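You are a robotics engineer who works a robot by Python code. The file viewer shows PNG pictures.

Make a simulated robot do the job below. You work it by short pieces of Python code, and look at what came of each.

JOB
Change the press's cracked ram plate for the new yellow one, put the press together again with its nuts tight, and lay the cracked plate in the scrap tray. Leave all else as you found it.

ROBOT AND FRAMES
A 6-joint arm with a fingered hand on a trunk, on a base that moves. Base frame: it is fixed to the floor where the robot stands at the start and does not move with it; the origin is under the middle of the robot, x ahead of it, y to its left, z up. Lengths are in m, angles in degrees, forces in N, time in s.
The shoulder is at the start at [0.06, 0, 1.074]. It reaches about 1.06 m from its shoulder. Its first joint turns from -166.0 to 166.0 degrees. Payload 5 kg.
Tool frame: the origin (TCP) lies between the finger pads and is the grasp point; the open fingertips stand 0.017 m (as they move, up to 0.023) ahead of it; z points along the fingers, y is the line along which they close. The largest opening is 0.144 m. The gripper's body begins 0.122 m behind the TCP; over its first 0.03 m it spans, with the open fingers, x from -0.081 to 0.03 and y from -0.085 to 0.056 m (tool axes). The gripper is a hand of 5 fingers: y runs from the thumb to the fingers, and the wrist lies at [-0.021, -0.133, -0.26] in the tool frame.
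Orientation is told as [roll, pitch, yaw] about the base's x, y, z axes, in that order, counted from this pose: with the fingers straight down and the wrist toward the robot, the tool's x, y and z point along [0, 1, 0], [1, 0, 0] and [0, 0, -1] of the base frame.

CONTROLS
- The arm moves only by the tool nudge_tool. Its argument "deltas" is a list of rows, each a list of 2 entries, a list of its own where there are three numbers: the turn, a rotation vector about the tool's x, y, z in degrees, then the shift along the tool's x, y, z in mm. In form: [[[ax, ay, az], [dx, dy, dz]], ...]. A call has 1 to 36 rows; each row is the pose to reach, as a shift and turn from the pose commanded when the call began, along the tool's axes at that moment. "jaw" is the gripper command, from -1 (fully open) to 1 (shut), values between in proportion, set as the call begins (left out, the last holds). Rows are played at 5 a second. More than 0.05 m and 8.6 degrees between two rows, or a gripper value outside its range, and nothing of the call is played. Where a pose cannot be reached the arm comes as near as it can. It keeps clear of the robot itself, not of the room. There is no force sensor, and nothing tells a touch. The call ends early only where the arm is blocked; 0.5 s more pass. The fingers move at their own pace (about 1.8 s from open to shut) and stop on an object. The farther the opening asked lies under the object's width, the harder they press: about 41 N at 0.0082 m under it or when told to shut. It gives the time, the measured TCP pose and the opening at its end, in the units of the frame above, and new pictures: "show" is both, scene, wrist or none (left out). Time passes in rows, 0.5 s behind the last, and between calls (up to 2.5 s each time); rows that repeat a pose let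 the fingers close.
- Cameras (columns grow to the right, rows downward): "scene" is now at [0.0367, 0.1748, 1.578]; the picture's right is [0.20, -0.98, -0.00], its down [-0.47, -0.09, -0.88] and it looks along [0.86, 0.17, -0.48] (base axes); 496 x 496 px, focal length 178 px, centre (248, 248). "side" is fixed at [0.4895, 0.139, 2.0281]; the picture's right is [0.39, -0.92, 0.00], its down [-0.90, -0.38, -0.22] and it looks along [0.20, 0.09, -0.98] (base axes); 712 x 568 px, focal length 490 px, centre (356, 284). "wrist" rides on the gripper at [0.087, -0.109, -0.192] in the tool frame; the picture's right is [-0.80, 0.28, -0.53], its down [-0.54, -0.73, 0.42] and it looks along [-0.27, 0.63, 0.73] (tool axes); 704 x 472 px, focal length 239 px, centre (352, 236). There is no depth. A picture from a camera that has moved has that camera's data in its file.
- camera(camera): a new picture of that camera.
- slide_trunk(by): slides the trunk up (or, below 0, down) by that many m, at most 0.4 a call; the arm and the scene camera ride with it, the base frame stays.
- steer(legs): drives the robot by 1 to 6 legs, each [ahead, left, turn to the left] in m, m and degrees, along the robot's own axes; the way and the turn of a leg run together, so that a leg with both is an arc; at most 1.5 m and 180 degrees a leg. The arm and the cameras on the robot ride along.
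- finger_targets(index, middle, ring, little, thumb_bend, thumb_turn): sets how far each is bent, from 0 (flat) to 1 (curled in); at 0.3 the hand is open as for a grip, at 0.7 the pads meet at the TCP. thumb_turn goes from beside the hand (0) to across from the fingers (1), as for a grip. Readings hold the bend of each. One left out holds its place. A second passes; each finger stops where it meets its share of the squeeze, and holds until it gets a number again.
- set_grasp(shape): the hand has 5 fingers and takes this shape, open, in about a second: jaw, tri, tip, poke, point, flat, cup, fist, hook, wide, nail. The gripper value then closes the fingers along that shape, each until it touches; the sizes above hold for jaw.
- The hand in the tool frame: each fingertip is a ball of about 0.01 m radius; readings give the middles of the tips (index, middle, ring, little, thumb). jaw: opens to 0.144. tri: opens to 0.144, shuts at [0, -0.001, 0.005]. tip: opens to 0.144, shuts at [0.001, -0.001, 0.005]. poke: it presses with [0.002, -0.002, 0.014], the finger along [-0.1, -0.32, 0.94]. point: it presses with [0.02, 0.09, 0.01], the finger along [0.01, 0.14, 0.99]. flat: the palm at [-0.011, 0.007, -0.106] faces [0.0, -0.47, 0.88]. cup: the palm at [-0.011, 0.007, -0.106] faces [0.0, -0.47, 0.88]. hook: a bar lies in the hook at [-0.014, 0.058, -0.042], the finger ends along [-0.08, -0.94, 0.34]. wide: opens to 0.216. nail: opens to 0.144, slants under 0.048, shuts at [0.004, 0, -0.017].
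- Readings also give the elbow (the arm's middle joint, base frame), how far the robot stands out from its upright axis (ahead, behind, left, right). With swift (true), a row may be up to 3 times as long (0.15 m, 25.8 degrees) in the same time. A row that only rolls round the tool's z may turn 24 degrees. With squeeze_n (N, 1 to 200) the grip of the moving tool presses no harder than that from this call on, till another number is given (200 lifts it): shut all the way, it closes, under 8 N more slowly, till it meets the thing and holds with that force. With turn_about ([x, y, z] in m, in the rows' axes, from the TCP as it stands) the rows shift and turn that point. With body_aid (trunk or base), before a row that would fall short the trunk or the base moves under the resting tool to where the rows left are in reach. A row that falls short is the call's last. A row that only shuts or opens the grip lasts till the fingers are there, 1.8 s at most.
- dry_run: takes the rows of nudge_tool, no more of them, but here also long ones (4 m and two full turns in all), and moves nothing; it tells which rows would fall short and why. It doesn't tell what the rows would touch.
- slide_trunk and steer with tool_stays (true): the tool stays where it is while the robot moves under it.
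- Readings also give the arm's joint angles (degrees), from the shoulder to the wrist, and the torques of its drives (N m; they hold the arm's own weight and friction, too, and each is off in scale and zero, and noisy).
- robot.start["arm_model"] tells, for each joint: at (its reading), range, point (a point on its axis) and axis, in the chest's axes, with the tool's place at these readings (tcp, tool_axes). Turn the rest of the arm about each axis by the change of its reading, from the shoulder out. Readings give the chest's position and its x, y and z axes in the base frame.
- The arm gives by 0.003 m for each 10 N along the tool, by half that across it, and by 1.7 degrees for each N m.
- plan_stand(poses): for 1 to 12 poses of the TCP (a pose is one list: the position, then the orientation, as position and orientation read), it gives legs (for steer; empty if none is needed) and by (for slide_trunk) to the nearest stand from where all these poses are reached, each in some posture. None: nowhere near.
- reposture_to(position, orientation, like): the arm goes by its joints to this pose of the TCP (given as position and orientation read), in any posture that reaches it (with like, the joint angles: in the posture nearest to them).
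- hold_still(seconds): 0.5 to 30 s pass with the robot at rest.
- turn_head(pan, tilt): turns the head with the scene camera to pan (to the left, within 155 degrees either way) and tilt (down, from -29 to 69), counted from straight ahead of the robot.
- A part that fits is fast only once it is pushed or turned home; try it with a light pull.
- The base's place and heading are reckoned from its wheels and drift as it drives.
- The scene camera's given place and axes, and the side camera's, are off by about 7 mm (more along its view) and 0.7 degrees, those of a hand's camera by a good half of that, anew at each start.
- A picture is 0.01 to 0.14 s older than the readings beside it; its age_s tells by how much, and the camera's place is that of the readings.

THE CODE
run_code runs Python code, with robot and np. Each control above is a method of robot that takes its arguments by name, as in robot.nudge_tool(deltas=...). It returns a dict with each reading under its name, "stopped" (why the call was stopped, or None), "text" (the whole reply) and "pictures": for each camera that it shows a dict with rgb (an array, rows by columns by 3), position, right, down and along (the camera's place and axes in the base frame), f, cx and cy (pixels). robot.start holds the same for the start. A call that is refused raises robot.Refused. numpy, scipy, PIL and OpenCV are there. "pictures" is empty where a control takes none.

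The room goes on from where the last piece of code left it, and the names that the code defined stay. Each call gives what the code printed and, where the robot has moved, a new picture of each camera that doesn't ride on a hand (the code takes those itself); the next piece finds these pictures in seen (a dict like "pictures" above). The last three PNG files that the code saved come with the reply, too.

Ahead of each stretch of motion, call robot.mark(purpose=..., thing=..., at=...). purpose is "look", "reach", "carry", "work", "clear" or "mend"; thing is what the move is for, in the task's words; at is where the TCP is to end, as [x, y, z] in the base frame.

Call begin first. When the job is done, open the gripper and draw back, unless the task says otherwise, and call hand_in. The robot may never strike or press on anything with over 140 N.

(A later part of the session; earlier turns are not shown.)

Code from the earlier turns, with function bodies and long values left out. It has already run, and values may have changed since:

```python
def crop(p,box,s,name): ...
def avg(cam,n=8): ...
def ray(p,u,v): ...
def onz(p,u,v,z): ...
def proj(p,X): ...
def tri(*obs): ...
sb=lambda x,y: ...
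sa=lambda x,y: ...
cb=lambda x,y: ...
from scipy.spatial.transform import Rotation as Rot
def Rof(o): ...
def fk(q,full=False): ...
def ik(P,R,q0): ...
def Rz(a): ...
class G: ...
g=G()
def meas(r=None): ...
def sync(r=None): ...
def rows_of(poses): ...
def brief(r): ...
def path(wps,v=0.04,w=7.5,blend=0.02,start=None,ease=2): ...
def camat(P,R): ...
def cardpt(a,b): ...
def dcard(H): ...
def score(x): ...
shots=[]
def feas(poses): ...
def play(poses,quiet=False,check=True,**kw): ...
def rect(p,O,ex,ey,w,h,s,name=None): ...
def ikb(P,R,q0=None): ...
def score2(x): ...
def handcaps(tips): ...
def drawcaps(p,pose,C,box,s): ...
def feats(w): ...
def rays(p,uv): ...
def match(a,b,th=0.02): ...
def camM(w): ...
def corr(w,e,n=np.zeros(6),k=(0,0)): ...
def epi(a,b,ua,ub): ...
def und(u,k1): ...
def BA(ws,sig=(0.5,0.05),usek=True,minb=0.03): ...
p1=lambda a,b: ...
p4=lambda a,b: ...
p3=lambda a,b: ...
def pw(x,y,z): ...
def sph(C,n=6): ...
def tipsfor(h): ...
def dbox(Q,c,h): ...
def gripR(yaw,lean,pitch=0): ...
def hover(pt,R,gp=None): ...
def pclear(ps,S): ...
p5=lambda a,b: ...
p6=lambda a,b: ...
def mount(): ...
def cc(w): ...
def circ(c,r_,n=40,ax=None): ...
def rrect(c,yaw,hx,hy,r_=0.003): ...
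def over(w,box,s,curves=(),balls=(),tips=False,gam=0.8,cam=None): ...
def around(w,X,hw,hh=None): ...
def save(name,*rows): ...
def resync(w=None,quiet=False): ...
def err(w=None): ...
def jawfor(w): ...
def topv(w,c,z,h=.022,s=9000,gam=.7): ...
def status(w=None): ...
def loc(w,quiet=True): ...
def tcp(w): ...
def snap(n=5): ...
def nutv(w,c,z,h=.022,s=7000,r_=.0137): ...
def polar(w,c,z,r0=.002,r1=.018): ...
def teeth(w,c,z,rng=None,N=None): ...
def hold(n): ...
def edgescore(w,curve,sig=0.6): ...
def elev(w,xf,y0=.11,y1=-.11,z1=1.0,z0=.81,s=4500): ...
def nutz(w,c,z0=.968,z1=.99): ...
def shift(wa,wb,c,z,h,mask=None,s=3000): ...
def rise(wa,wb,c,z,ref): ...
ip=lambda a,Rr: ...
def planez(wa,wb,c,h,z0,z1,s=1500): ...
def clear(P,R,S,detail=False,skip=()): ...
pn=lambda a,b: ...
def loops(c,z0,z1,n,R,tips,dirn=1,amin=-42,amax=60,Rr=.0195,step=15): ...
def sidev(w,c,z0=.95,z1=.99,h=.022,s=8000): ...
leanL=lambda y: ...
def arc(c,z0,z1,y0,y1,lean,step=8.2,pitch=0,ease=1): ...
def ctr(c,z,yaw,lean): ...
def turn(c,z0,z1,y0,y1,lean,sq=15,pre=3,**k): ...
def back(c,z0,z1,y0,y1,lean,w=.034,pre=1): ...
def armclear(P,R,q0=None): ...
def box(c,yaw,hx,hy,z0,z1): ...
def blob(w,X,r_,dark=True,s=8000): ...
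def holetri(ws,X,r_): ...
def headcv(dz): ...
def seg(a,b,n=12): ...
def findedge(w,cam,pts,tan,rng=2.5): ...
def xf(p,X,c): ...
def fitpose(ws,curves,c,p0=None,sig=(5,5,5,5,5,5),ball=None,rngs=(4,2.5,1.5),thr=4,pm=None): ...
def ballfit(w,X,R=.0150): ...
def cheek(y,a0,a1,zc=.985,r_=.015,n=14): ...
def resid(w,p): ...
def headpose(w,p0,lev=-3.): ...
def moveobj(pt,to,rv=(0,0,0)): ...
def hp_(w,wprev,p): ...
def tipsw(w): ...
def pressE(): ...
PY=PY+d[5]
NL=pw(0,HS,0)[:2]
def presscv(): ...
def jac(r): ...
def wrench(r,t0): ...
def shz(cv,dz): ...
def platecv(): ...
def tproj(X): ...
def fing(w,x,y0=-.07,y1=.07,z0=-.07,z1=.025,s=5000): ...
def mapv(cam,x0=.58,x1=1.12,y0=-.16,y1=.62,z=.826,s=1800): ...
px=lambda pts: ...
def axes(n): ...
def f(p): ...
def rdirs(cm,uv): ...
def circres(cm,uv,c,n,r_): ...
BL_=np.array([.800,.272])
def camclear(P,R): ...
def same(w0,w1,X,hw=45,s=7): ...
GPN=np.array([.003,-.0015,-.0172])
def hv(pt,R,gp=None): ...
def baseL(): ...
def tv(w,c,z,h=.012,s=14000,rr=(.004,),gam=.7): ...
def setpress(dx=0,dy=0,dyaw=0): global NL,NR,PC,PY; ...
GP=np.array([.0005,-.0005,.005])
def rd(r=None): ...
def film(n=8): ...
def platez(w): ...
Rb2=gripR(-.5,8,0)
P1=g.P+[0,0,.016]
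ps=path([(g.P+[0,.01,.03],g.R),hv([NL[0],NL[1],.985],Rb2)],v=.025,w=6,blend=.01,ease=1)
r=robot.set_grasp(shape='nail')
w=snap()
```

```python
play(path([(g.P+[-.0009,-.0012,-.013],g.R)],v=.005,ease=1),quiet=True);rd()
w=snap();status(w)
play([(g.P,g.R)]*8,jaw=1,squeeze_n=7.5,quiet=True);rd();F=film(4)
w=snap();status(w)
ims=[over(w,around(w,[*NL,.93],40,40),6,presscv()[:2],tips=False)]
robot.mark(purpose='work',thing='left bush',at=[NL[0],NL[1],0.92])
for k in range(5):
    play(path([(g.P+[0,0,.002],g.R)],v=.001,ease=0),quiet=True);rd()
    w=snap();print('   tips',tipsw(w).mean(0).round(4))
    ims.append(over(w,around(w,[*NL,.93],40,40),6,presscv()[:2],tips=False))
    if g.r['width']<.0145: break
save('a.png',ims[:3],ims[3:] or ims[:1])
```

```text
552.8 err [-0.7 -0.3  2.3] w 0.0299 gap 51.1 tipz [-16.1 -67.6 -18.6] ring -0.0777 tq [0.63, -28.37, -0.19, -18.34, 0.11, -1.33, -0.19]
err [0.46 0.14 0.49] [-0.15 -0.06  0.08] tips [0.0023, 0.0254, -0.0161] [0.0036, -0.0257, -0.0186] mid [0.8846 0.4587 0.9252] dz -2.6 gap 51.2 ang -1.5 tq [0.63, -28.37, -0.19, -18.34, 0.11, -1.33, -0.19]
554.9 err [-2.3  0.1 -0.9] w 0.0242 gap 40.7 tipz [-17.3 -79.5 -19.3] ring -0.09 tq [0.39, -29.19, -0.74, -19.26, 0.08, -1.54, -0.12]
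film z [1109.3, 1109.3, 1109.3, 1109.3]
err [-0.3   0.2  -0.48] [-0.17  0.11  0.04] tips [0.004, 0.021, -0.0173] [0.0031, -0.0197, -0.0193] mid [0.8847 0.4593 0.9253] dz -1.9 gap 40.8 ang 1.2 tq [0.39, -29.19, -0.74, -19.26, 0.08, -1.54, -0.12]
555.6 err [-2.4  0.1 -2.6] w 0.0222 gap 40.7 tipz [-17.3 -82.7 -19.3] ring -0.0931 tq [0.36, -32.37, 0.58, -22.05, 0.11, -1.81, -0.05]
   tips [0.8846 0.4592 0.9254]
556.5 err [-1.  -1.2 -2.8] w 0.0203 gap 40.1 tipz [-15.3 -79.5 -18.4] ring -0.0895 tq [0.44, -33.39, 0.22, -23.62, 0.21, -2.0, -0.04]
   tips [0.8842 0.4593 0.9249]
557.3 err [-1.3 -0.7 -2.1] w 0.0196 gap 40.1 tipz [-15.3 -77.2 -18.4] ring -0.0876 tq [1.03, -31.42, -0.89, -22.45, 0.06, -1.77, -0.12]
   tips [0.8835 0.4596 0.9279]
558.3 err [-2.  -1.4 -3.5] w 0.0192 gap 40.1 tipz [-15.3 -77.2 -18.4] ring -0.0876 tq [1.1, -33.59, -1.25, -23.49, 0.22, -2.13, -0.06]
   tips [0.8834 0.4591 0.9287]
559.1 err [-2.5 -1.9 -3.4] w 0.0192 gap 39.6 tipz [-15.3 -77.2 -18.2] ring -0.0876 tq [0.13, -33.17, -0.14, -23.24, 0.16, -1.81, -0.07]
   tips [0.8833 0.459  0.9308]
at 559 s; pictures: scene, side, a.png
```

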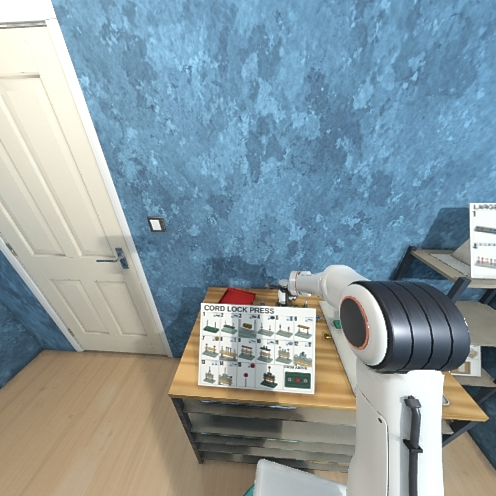

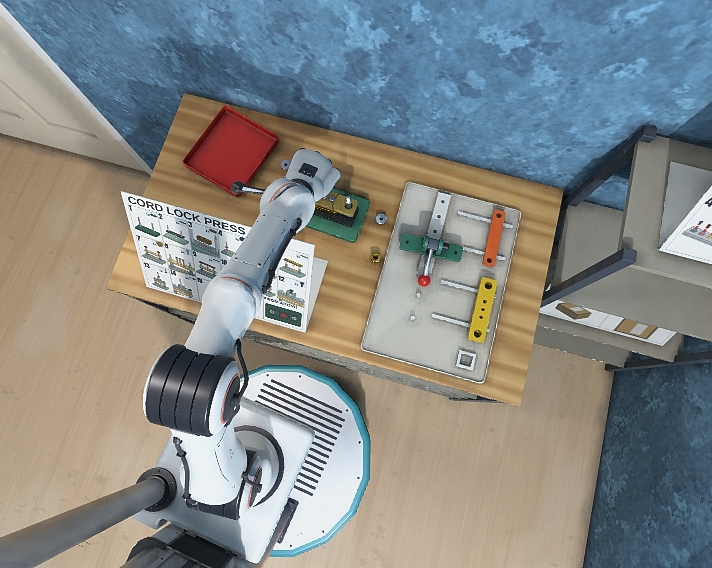

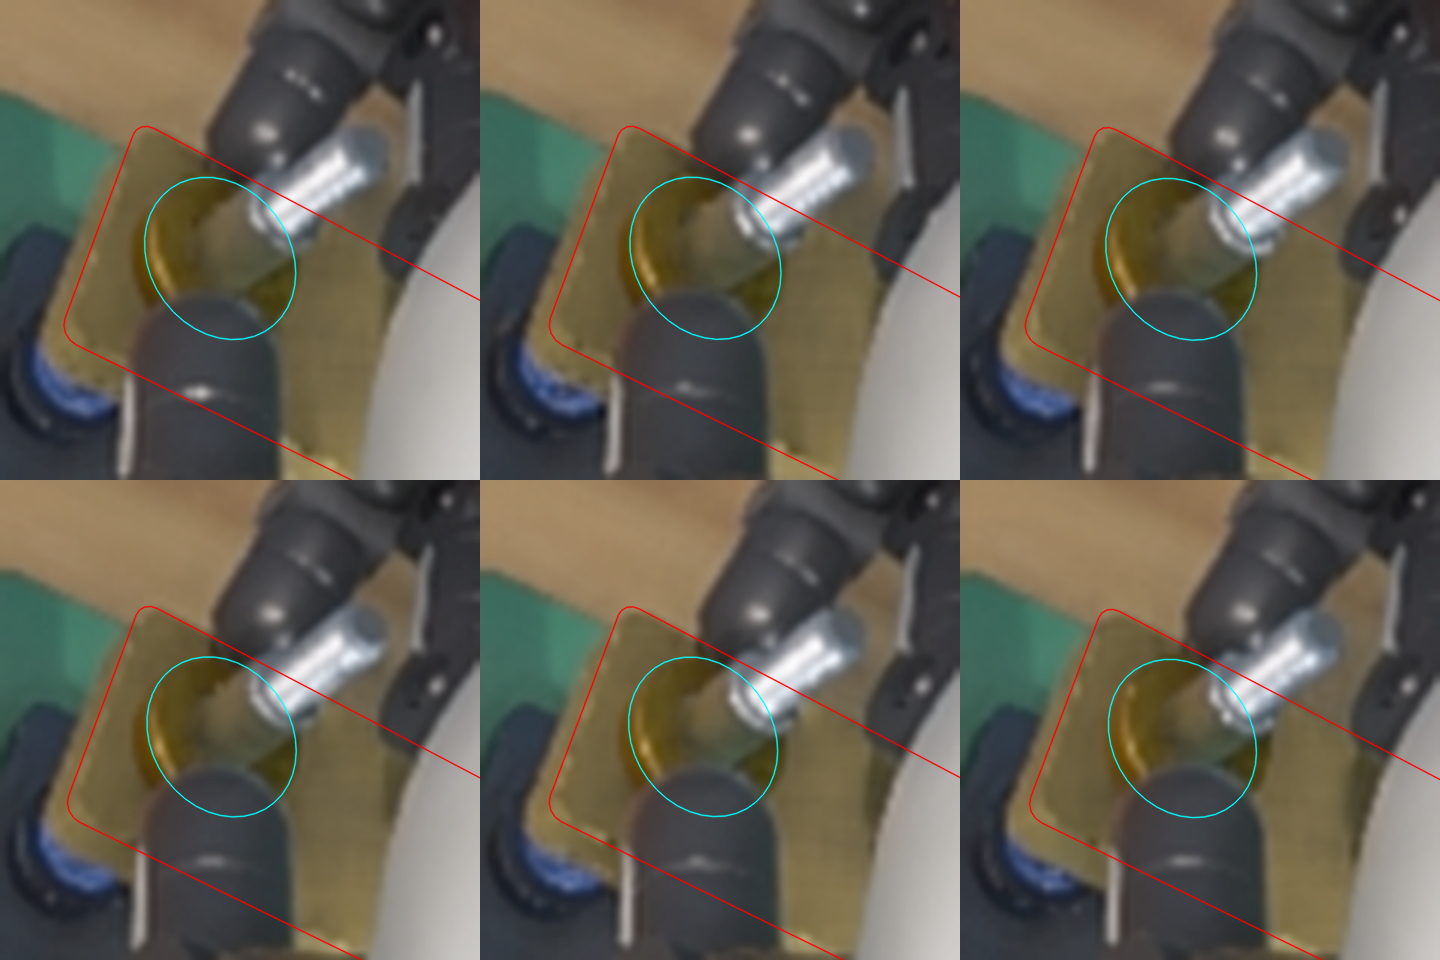

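```python
robot.mark(purpose='carry',thing='left bush',at=[*BL_,0.835])
play(path([(g.P+[0.0005,0,.020],g.R)],v=.0025,ease=2),quiet=True);rd()
w=snap();status(w)
save('a.png',[over(w,around(w,[*NL,.94],60,50),10,presscv()[:2],tips=False)])
```

```text
561.2 err [-0.5 -1.4 -1. ] w 0.0195 gap 40.7 tipz [-15.3 -77.2 -18.3] ring -0.0876 tq [0.36, -33.15, 0.5, -24.55, 0.12, -2.11, -0.09]
err [-0.45 -0.03 -2.53] [-0.12  0.11  0.03] tips [0.0043, 0.0203, -0.0153] [0.0036, -0.0204, -0.0183] mid [0.8843 0.4596 0.9518] dz -3.0 gap 40.8 ang 1.1 tq [0.36, -33.15, 0.5, -24.55, 0.12, -2.11, -0.09]
at 561 s; pictures: scene, side, a.png
```

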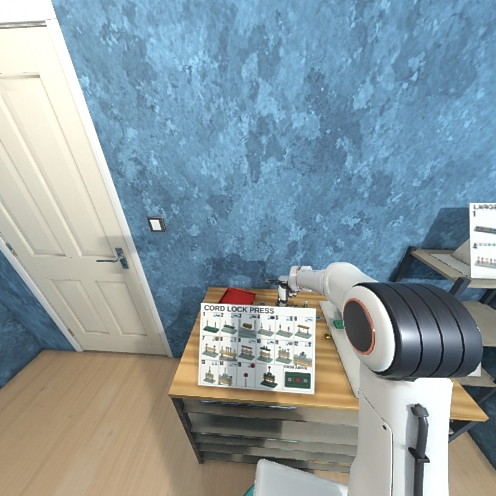

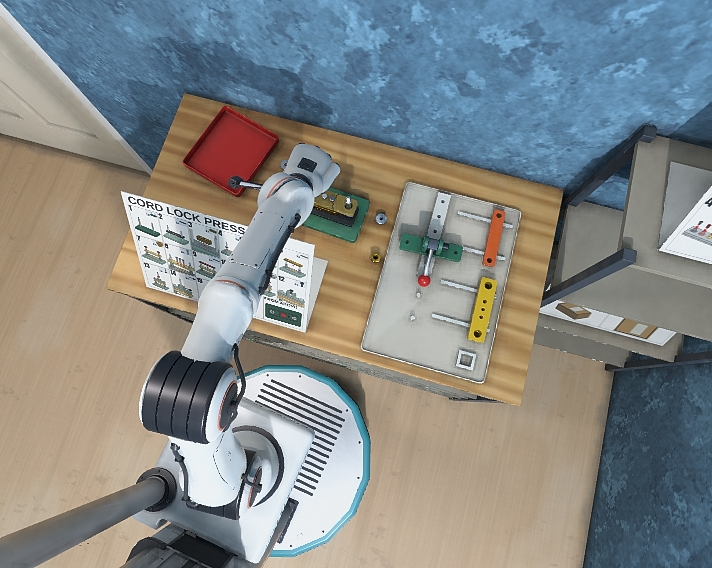

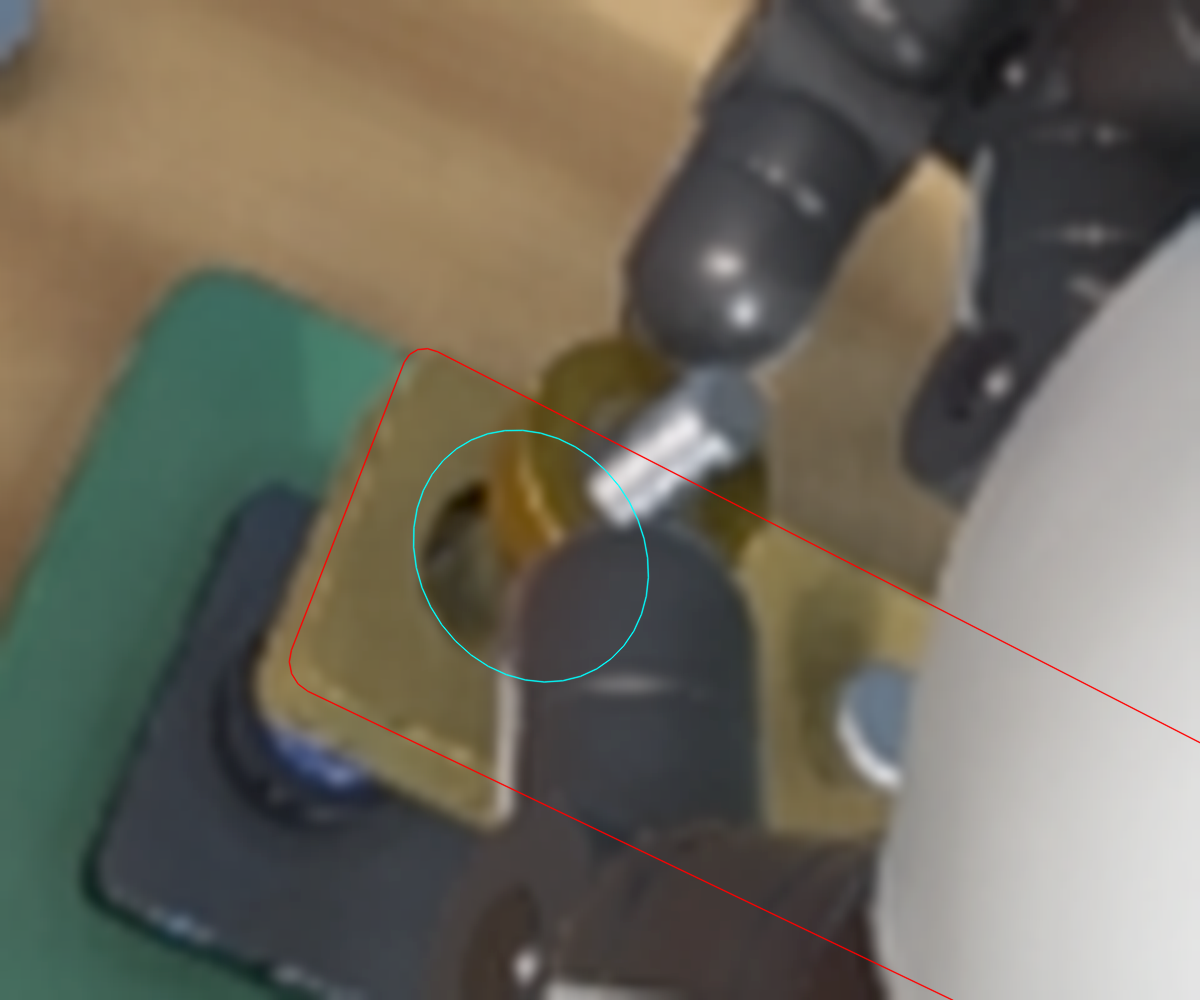

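```python
play(path([(g.P+[-.0005,0,.052],g.R)],v=.008,ease=2),quiet=True);rd()
w=snap();status(w);t=tipsw(w).mean(0)
save('a.png',[over(w,around(w,t+[0,0,-.01],50,45),12,[circ(t+[0,0,-.006],.0127),circ(t+[0,0,-.006],.0065),circ(t+[0,0,-.028],.0063),circ(t+[0,0,-.014],.0127)],tips=False)])
Wb4=w
```

```text
563.3 err [-0.3 -0.8 -3.4] w 0.0195 gap 40.7 tipz [-15.3 -77.2 -18.3] ring -0.0876 tq [0.38, -32.51, -0.03, -25.15, 0.21, -2.09, -0.03]
err [-0.59  0.34 -2.71] [-0.13  0.16  0.02] tips [0.0043, 0.0203, -0.0153] [0.0036, -0.0204, -0.0183] mid [0.8837 0.46   1.0036] dz -3.0 gap 40.8 ang 1.1 tq [0.38, -32.51, -0.03, -25.15, 0.21, -2.09, -0.03]
at 563 s; pictures: scene, side, a.png
```

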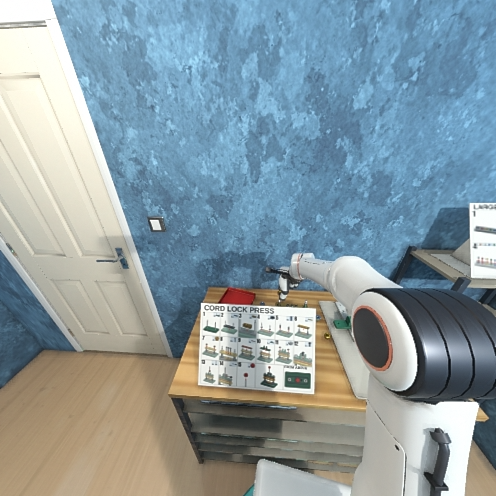

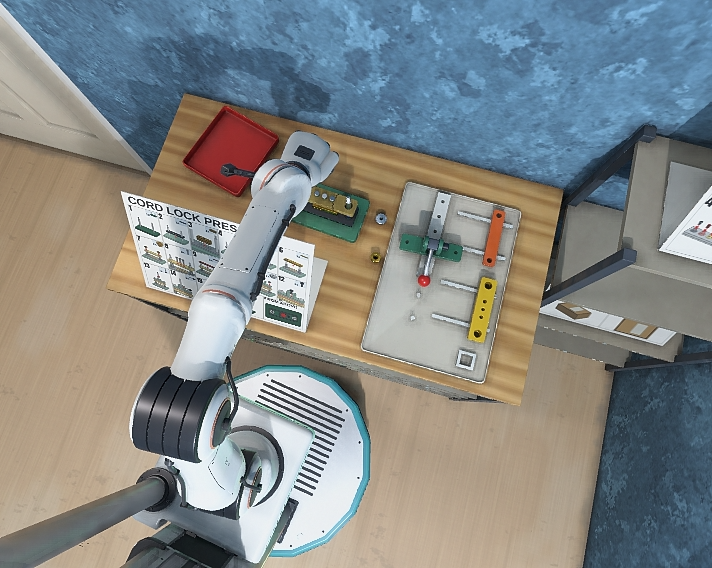

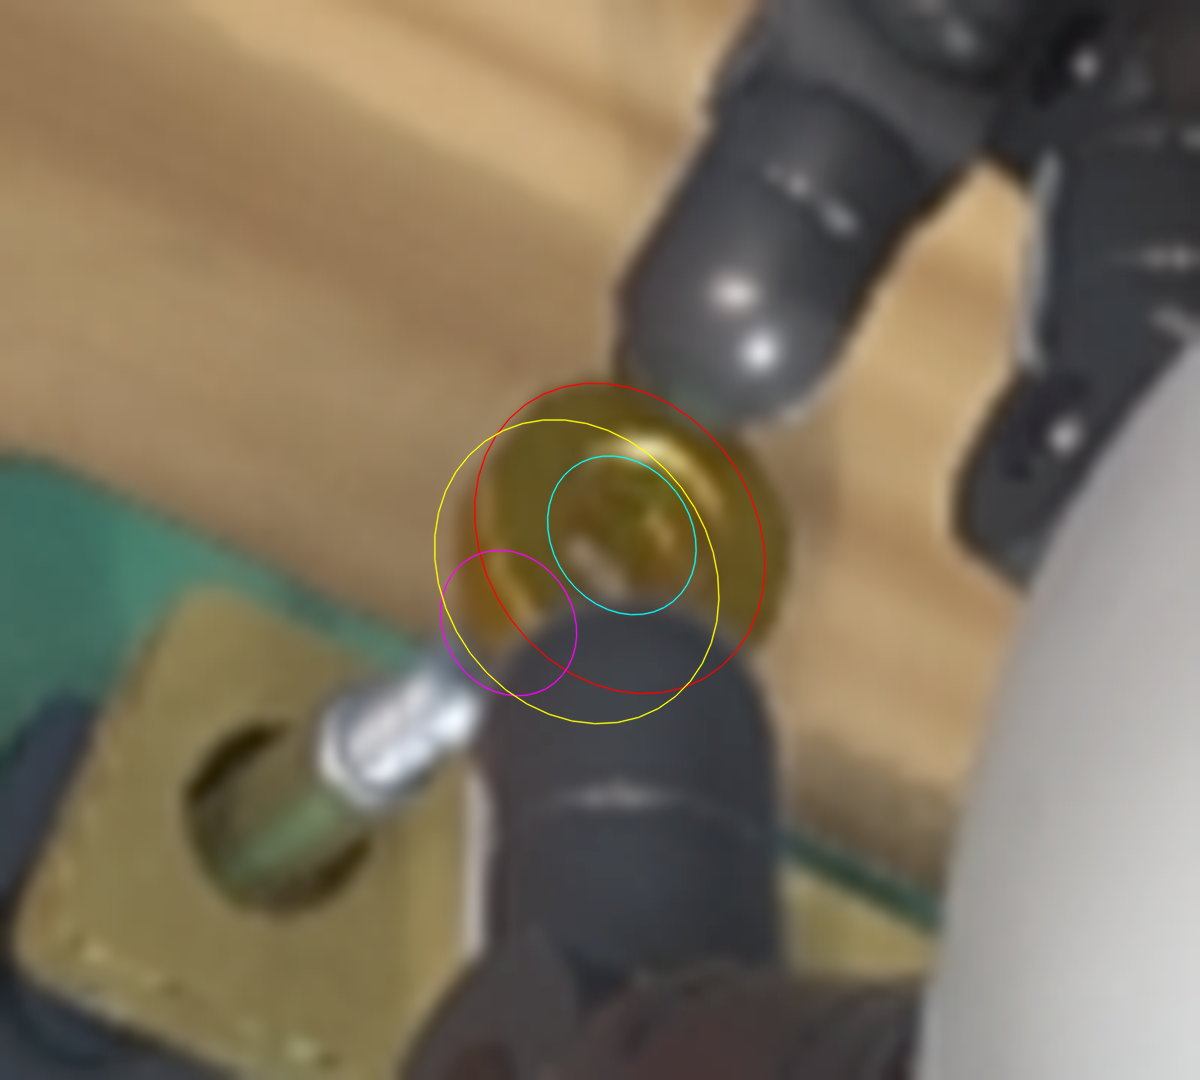

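```python
top=t+[0,-.001,-.0045]
Q=Rot.from_euler('z',22,degrees=True)*Rot.from_rotvec(np.radians([4,2,0]));rv=np.degrees(Q.as_rotvec())
wps=[moveobj(top,[.86,.33,1.005],rv*.45),moveobj(top,[.81,.275,.975],rv),moveobj(top,[*BL_,.92],rv),moveobj(top,[*BL_,.8475],rv)]
ps=path(wps,v=.022,w=6,blend=.012,ease=3)
print([(armclear(*p)[0],camclear(*p)) for p in ps[::2]+ps[-1:]])
play(ps,quiet=True);rd()
w=snap();status(w);t=tipsw(w).mean(0)
save('a.png',same(Wb4,w,tipsw(Wb4).mean(0)+[0,0,-.01],60,5))
```

```text
[(0.106, 0.126), (0.107, 0.123), (0.11, 0.119), (0.127, 0.117), (0.143, 0.105), (0.162, 0.105), (0.152, 0.088), (0.136, 0.073), (0.127, 0.064), (0.125, 0.061), (0.125, 0.061)]
567.4 err [-2.6 -2.2 -2.2] w 0.0185 gap 40.7 tipz [-15.3 -78.2 -18.3] ring -0.0887 tq [0.44, -33.41, -0.54, -17.94, 1.44, 0.75, -0.13]
err [-1.74 -0.57 -1.71] [0.09 0.3  0.1 ] tips [0.0043, 0.0203, -0.0153] [0.0036, -0.0204, -0.0183] mid [0.799  0.2718 0.853 ] dz -4.2 gap 40.8 ang 23.5 tq [0.44, -33.41, -0.54, -17.94, 1.44, 0.75, -0.13]
at 567 s; pictures: scene, side, a.png
```

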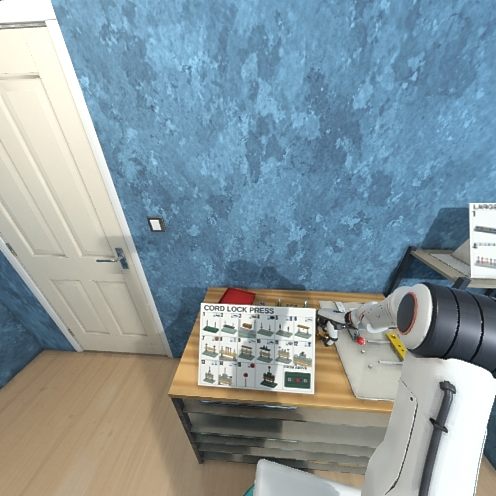

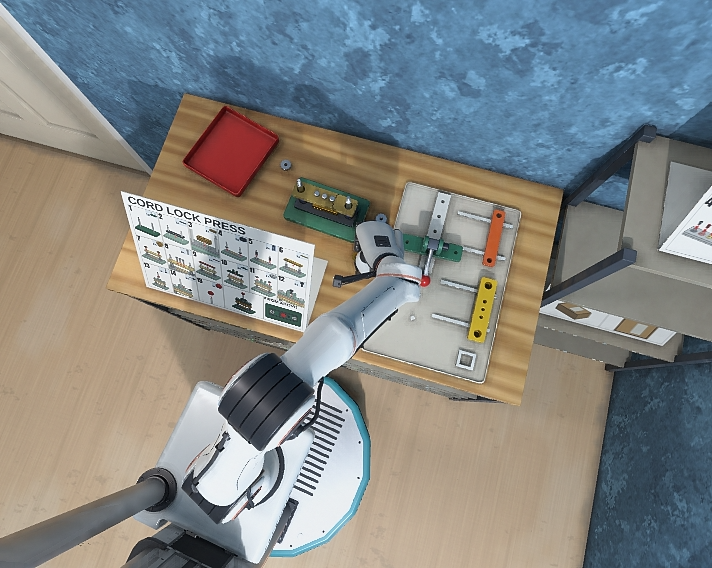

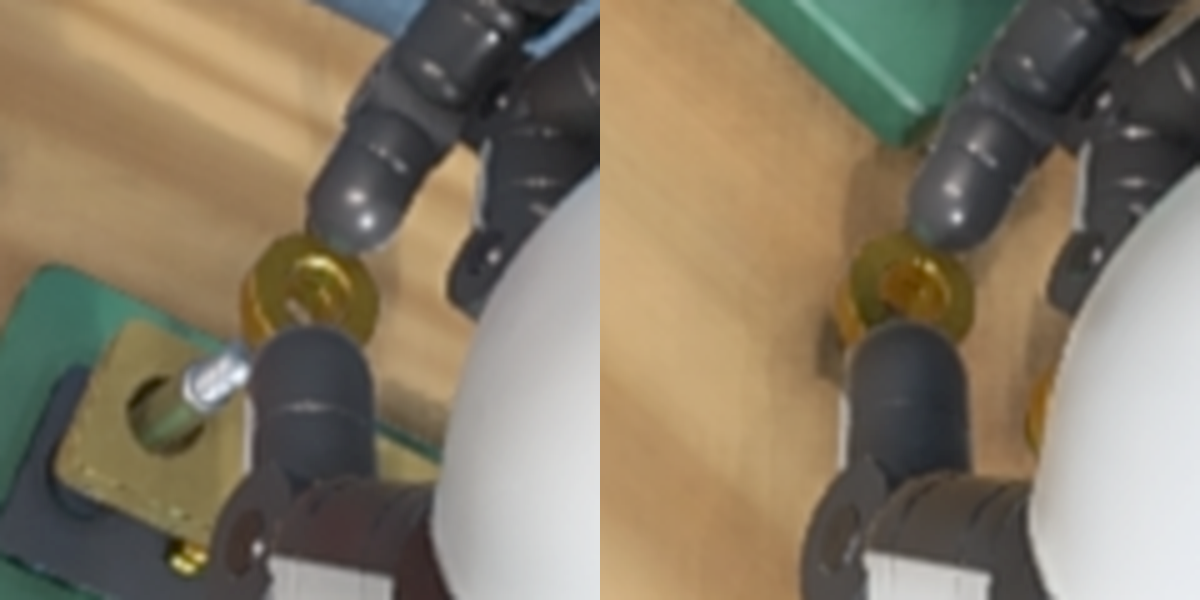

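```python
play(path([(g.P+[0,0,-.004],g.R)],v=.003,ease=0),quiet=True);rd()
robot.mark(purpose='clear',thing='left bush',at=[*BL_,.88])
P0=g.P.copy()
play([(P0,g.R)]*3+path([(P0+[0,0,.03],g.R)],v=.012,ease=1),jaw=jawfor(.030),squeeze_n=7.5,quiet=True);rd()
w=snap();Wb5=w
im0=over(w,around(w,[*BL_,.84],50,45),7,[circ([*BL_,.823],.0085),circ([*BL_,.845],.013)],tips=False)
PU=[pw(0,y,0)[:2] for y in(.02,0,-.02)]
robot.mark(purpose='reach',thing='left punch',at=[*PU[0],0.908])
bias=np.array([0,0,.0024])
Rp=gripR(0,-4,0)
wps=[hv([.81,.28,.965],gripR(16,8,0)),hv([.865,.35,1.0],gripR(5,2,0)),hv([*PU[0],.99],Rp),hv([*PU[0],.965],Rp),hv([*PU[0],.937],Rp)]
ps=path(wps[:4],v=.035,w=7,blend=.015,ease=2)[:-1];ps+=path(wps[4:],v=.012,ease=1,start=ps[-1])
print([(armclear(*p)[0],camclear(*p)) for p in ps[::2]+ps[-1:]])
print(np.array([p[0]+p[1]@GPN for p in ps]).round(3))
play(ps,jaw=jawfor(.021),quiet=True);rd()
w=snap();status(w);print(PU[0])
save('a.png',[im0,over(w,around(w,[*PU[0],.93],50,45),7,presscv(),tips=True)])
```

```text
568.1 err [-1.2 -1.4 -2.4] w 0.0185 gap 40.7 tipz [-15.3 -78.2 -18.3] ring -0.0887 tq [0.59, -32.73, -0.2, -19.68, 1.26, 0.93, -0.16]
570.8 err [-1.4 -2.  -1.5] w 0.03 gap 52.0 tipz [-15.2 -67.4 -17.9] ring -0.079 tq [0.61, -31.44, -0.57, -19.75, 1.34, 0.72, -0.04]
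[(0.128, 0.065), (0.132, 0.071), (0.111, 0.08), (0.101, 0.098), (0.087, 0.093), (0.072, 0.084), (0.054, 0.075), (0.049, 0.074)]
[[0.801 0.272 0.892]
 [0.804 0.274 0.915]
 [0.808 0.278 0.949]
 [0.819 0.291 0.973]
 [0.839 0.317 0.986]
 [0.859 0.343 0.998]
 [0.872 0.374 0.999]
 [0.882 0.407 0.993]
 [0.885 0.417 0.979]
 [0.885 0.417 0.974]
 [0.885 0.417 0.964]
 [0.885 0.417 0.954]
 [0.885 0.417 0.944]
 [0.885 0.417 0.939]]
574.1 err [-1.1  0.2 -4.1] w 0.0209 gap 42.3 tipz [-16.1 -67.2 -17.4] ring -0.0782 tq [0.3, -32.96, -0.75, -23.61, -0.19, -1.85, 0.0]
err [-0.09  0.31 -4.59] [ 0.02  0.14 -0.09] tips [0.0044, 0.0214, -0.0161] [0.003, -0.0209, -0.0174] mid [0.8869 0.4183 0.9343] dz -1.5 gap 42.3 ang 1.7 tq [0.3, -32.96, -0.75, -23.61, -0.19, -1.85, 0.0]
[0.8853 0.4172]
at 574 s; pictures: scene, side, a.png
```

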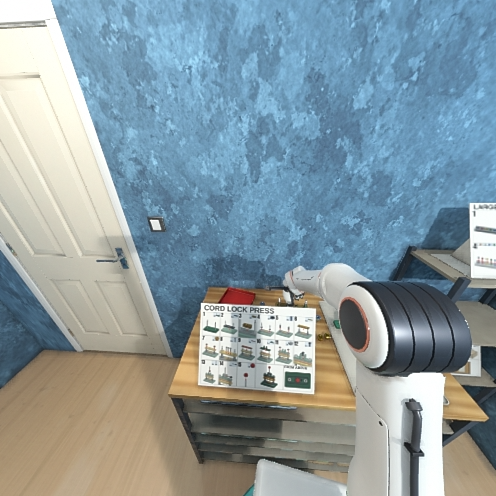

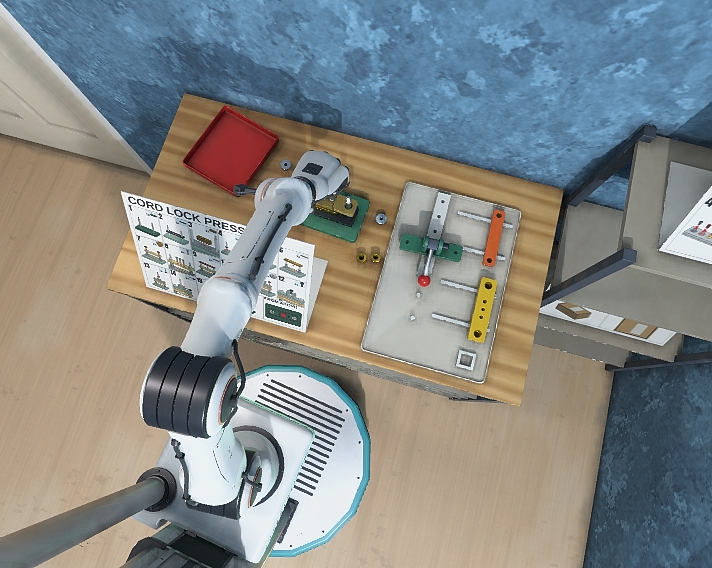

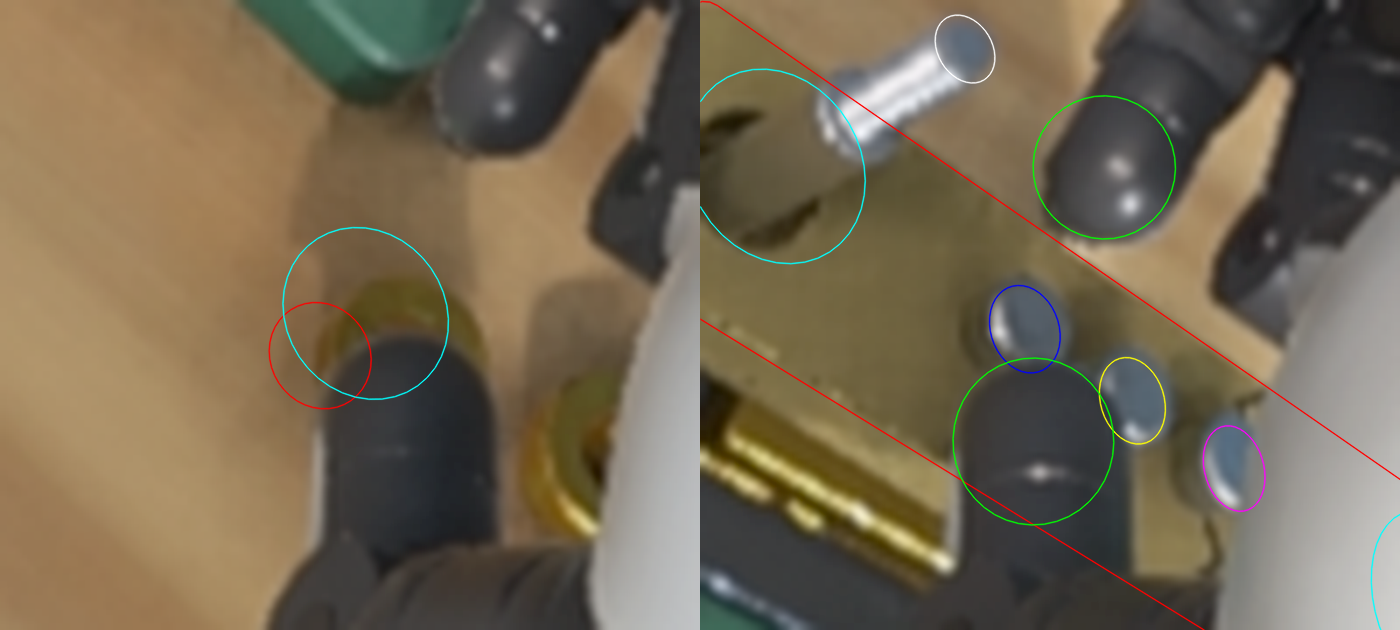

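```python
idx=[i for i,w_ in enumerate(shots) if abs(w_['r']['clock']-534.3)<.2 or abs(w_['r']['clock']-535.7)<.2]+[len(shots)-1]
save('a.png',*[[tv(shots[i],PU[k],.9237,.012,14000,(.006,)) for k in range(3)] for i in idx])
```

```text
at 574 s; pictures: a.png
```

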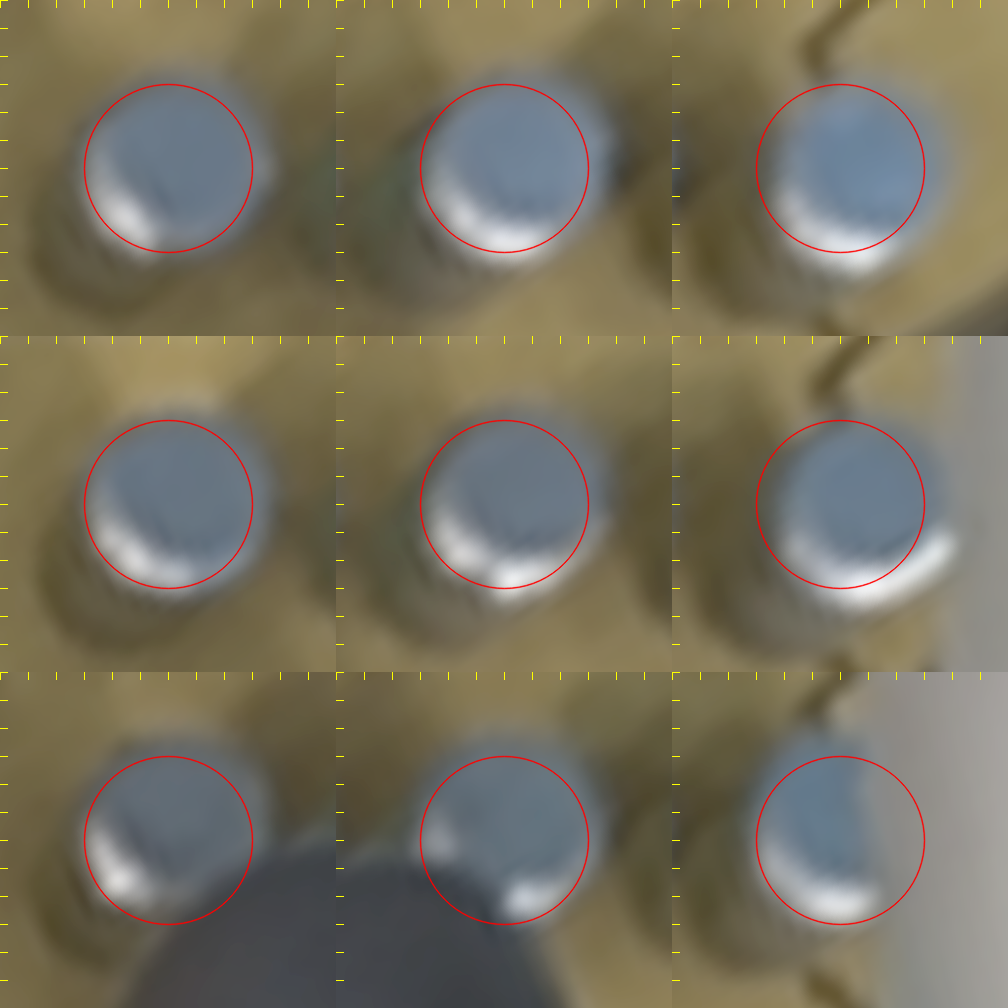

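```python
play(path([(g.P+[-.0006,-.0014,-.0112],g.R)],v=.005,ease=1),quiet=True);rd()
w=snap();status(w)
play([(g.P,g.R)]*7,jaw=1,squeeze_n=7,quiet=True);rd()
w=snap();status(w)
ims=[over(w,around(w,[*PU[0],.93],40,40),8,presscv()[2:5],tips=False)]
if g.r['width']>.005:
    robot.mark(purpose='carry',thing='left punch',at=[.82,-.059,.85])
    play(path([(g.P+[0,0,.016],g.R)],v=.0015,ease=0),quiet=True);rd()
    w=snap();status(w)
    ims.append(over(w,around(w,[*PU[0],.93],40,40),8,presscv()[2:5],tips=False))
save('a.png',ims)
```

```text
575.0 err [-1.4 -0.2 -2.3] w 0.021 gap 42.3 tipz [-16.1 -67.2 -17.4] ring -0.0782 tq [0.36, -33.5, -0.18, -21.96, -0.2, -1.68, -0.08]
err [ 0.07  0.29 -2.28] [ 0.05  0.1  -0.05] tips [0.0044, 0.0214, -0.0161] [0.003, -0.0209, -0.0174] mid [0.8865 0.4168 0.9254] dz -1.5 gap 42.3 ang 1.7 tq [0.36, -33.5, -0.18, -21.96, -0.2, -1.68, -0.08]
577.3 err [-1.5 -0.2 -2.1] w 0.0067 gap 27.5 tipz [-15.5 -82.9 -18.5] ring -0.0927 tq [0.87, -31.86, -0.95, -22.38, -0.08, -1.55, -0.08]
err [-0.11  0.27 -2.1 ] [ 0.06  0.09 -0.04] tips [0.0046, 0.0133, -0.0155] [0.0031, -0.0142, -0.0185] mid [0.8856 0.4169 0.9258] dz -3.1 gap 27.7 ang 2.6 tq [0.87, -31.86, -0.95, -22.38, -0.08, -1.55, -0.08]
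580.0 err [-2.  -0.4 -1.5] w 0.0047 gap 26.0 tipz [-15.6 -77.3 -18.5] ring -0.0868 tq [0.4, -33.39, -0.79, -23.08, -0.11, -1.84, -0.13]
err [-0.37  0.61 -2.65] [ 0.02  0.13 -0.07] tips [0.0039, 0.0118, -0.0156] [0.0031, -0.0142, -0.0185] mid [0.8846 0.4169 0.9414] dz -3.0 gap 26.2 ang 1.2 tq [0.4, -33.39, -0.79, -23.08, -0.11, -1.84, -0.13]
at 580 s; pictures: scene, side, a.png
```

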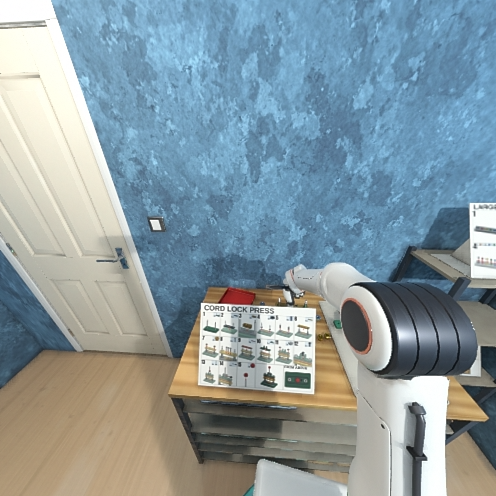

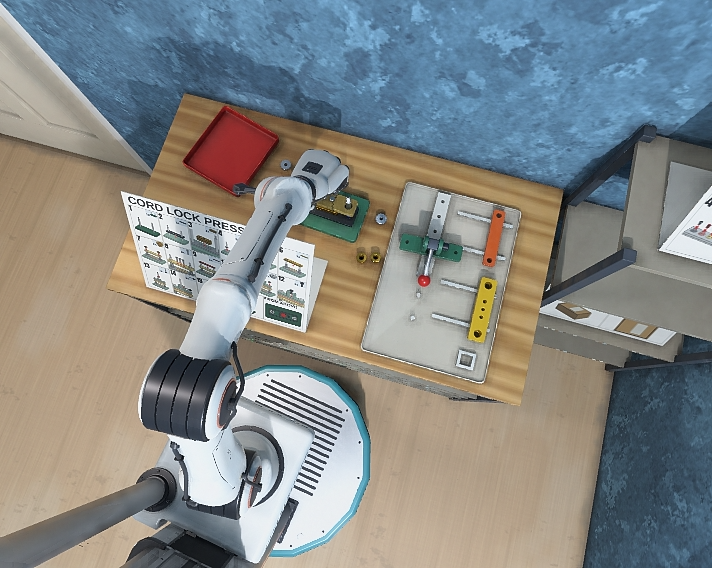

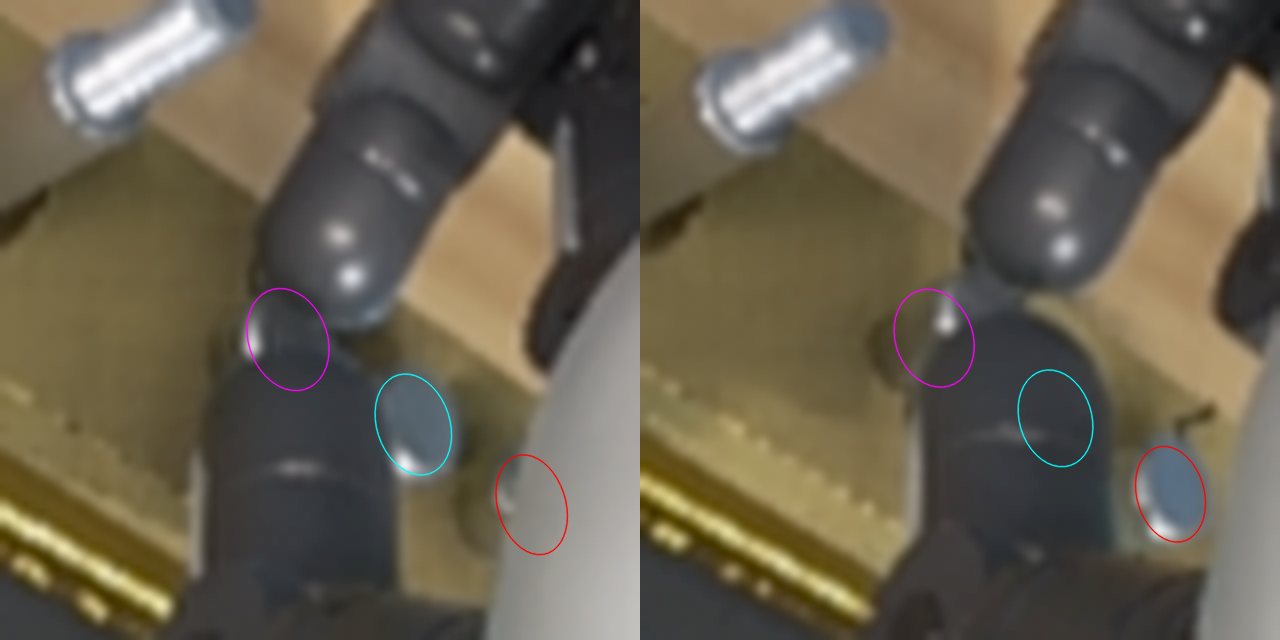

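```python
play(path([(g.P+[0.0005,-.0002,.040],g.R)],v=.006,ease=2),quiet=True);rd()
w=snap();status(w);t=tipsw(w).mean(0);Wp0=w
save('a.png',[over(w,around(w,t+[0,0,-.025],55,45),12,[seg(t,t-[0,0,.04]),circ(t-[0,0,.04],.004)],tips=False)])
S=avg('scene');b=around(S,t,20);crop(S,b,20,'s.png')
```

```text
582.2 err [-0.9 -0.1 -2.9] w 0.0048 gap 26.0 tipz [-15.6 -77.3 -18.5] ring -0.0872 tq [1.28, -32.87, -0.84, -24.36, -0.13, -2.09, -0.01]
err [-1.01  0.27 -3.03] [ 0.04  0.17 -0.09] tips [0.0039, 0.0118, -0.0156] [0.0031, -0.0142, -0.0185] mid [0.8845 0.4164 0.981 ] dz -3.0 gap 26.2 ang 1.2 tq [1.28, -32.87, -0.84, -24.36, -0.13, -2.09, -0.01]
at 582 s; pictures: scene, side, a.png, s.png
```

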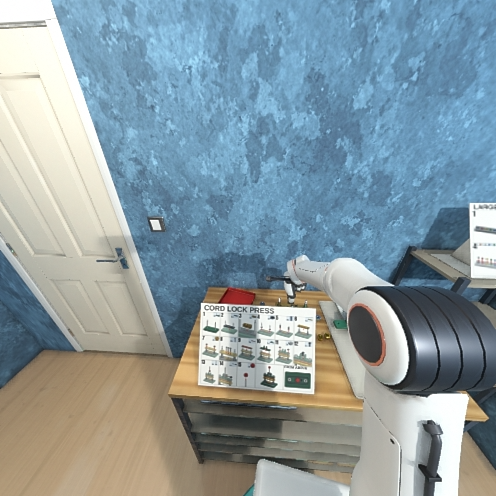

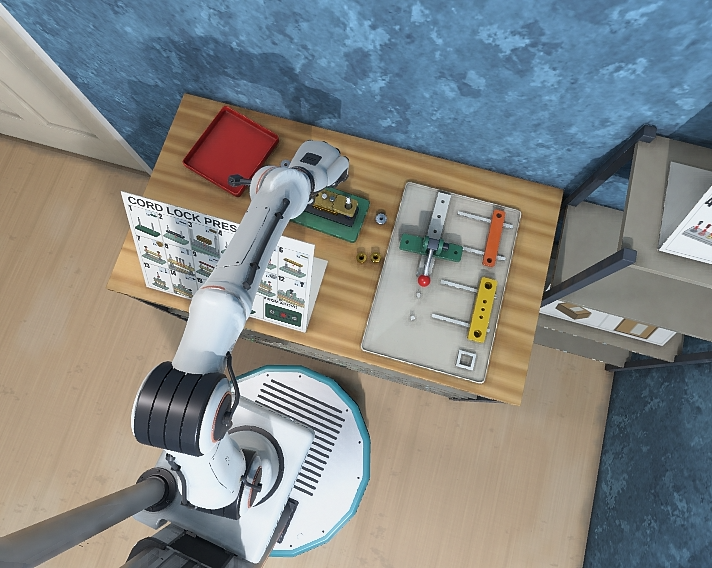

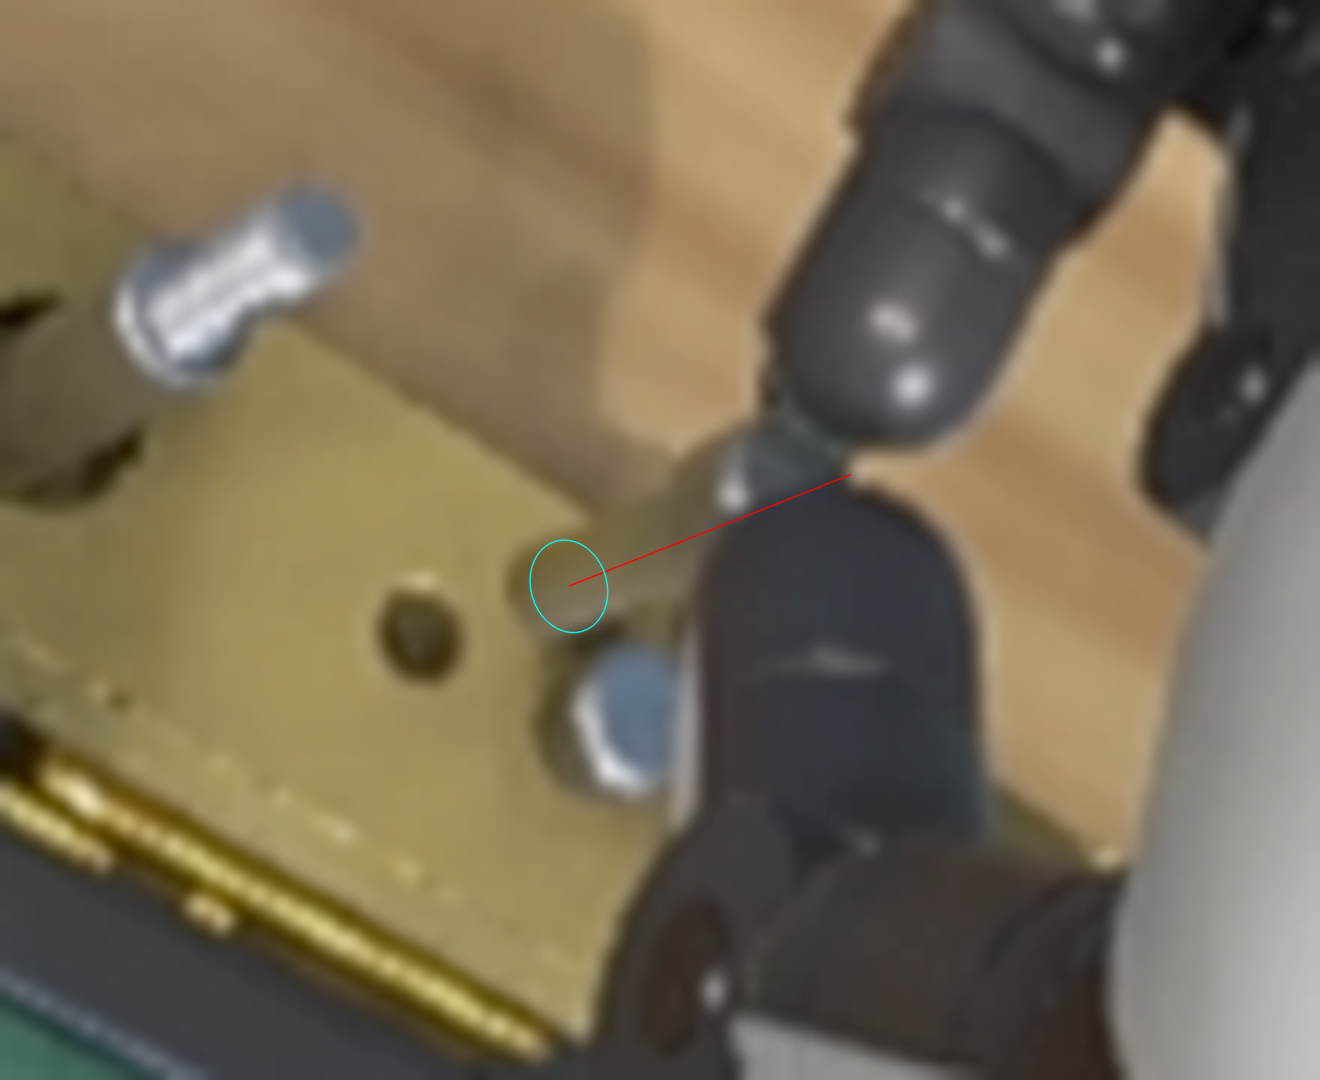

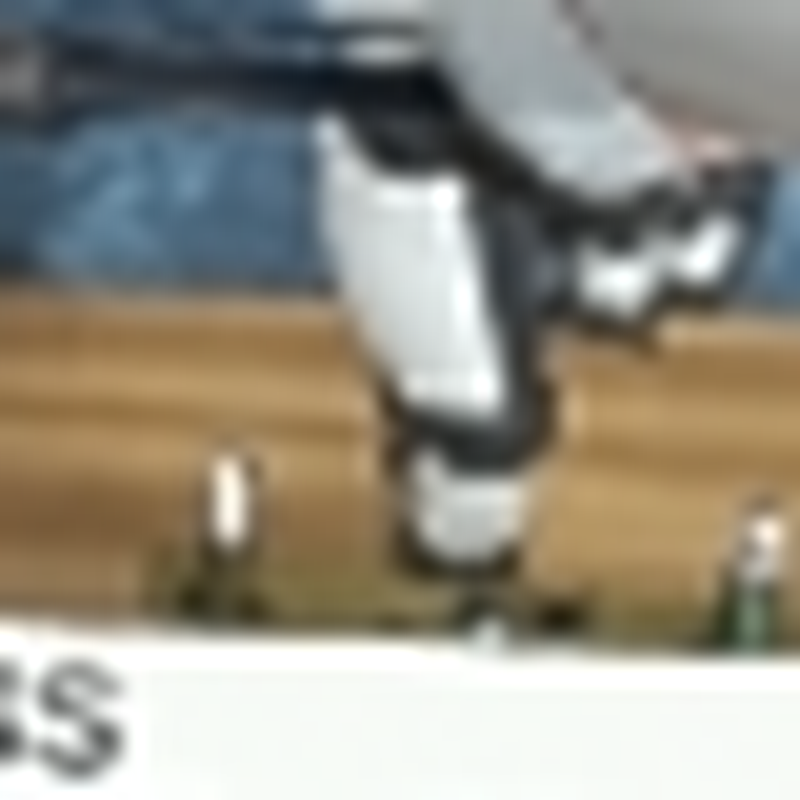

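```python
YC=np.array([.800,-.062]);YA=7.7;ZY=.848
def yw(s_,t_=0,z=None): return np.array([*(YC+s_*np.array([np.cos(np.radians(YA)),np.sin(np.radians(YA))])+t_*np.array([-np.sin(np.radians(YA)),np.cos(np.radians(YA))])),ZY if z is None else z])
yawY=YA-90-PY
robot.mark(purpose='carry',thing='left punch',at=[*yw(.02)[:2],.85])
def trip(lean,to,z1=.925,v=.035):
    return [hv([.885,g.P[1]-.01,1.03],gripR(-3,lean,0)),hv([.87,.25,1.025],gripR(-35,lean,0)),hv([to[0]+.01,to[1]+.06,.975],gripR(yawY+6,lean,0)),hv([to[0],to[1],z1],gripR(yawY,lean,0))]
ps=path(trip(-4,yw(.02)),v=.032,w=7,blend=.02,ease=3)
print([(armclear(*p)[0],camclear(*p)) for p in ps[::2]+ps[-1:]],len(ps))
print(np.array([p[0]+p[1]@GPN for p in ps[:9]]).round(3))
play(ps,quiet=True);rd()
w=snap();status(w);t=tipsw(w).mean(0);Wp1=w
def ycv(): return [rrect(yw(0),YA-90,.020,.080)]+[circ(yw(s_),.0044) for s_ in(-.02,0,.02)]+[circ(yw(s_),.009) for s_ in(-.062,.062)]
save('a.png',[over(w,around(w,yw(.01),110,85),6,ycv()+[seg(t,t-[0,0,.042]),circ(t-[0,0,.042],.004)],tips=False)])
```

```text
[(0.099, 0.102), (0.132, 0.131), (0.135, 0.142), (0.133, 0.152), (0.131, 0.157), (0.135, 0.165), (0.152, 0.197), (0.18, 0.246), (0.201, 0.294), (0.21, 0.321), (0.212, 0.326)] 20
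[[0.885 0.413 0.992]
 [0.885 0.409 1.007]
 [0.885 0.399 1.026]
 [0.882 0.372 1.031]
 [0.879 0.341 1.03 ]
 [0.876 0.31  1.029]
 [0.873 0.278 1.028]
 [0.869 0.247 1.026]
 [0.865 0.216 1.021]]
587.4 err [-1.1 -1.6 -1.2] w 0.0029 gap 23.9 tipz [-15.1 -75.3 -17.2] ring -0.0868 tq [0.07, -38.21, -0.01, -22.61, -1.49, -0.68, 0.07]
err [-1.46 -0.78 -1.7 ] [-0.04  0.14 -0.16] tips [0.0038, 0.0114, -0.0151] [0.0028, -0.0125, -0.0172] mid [ 0.8187 -0.061   0.9246] dz -2.2 gap 24.0 ang -83.6 tq [0.07, -38.21, -0.01, -22.61, -1.49, -0.68, 0.07]
at 587 s; pictures: scene, side, a.png
```

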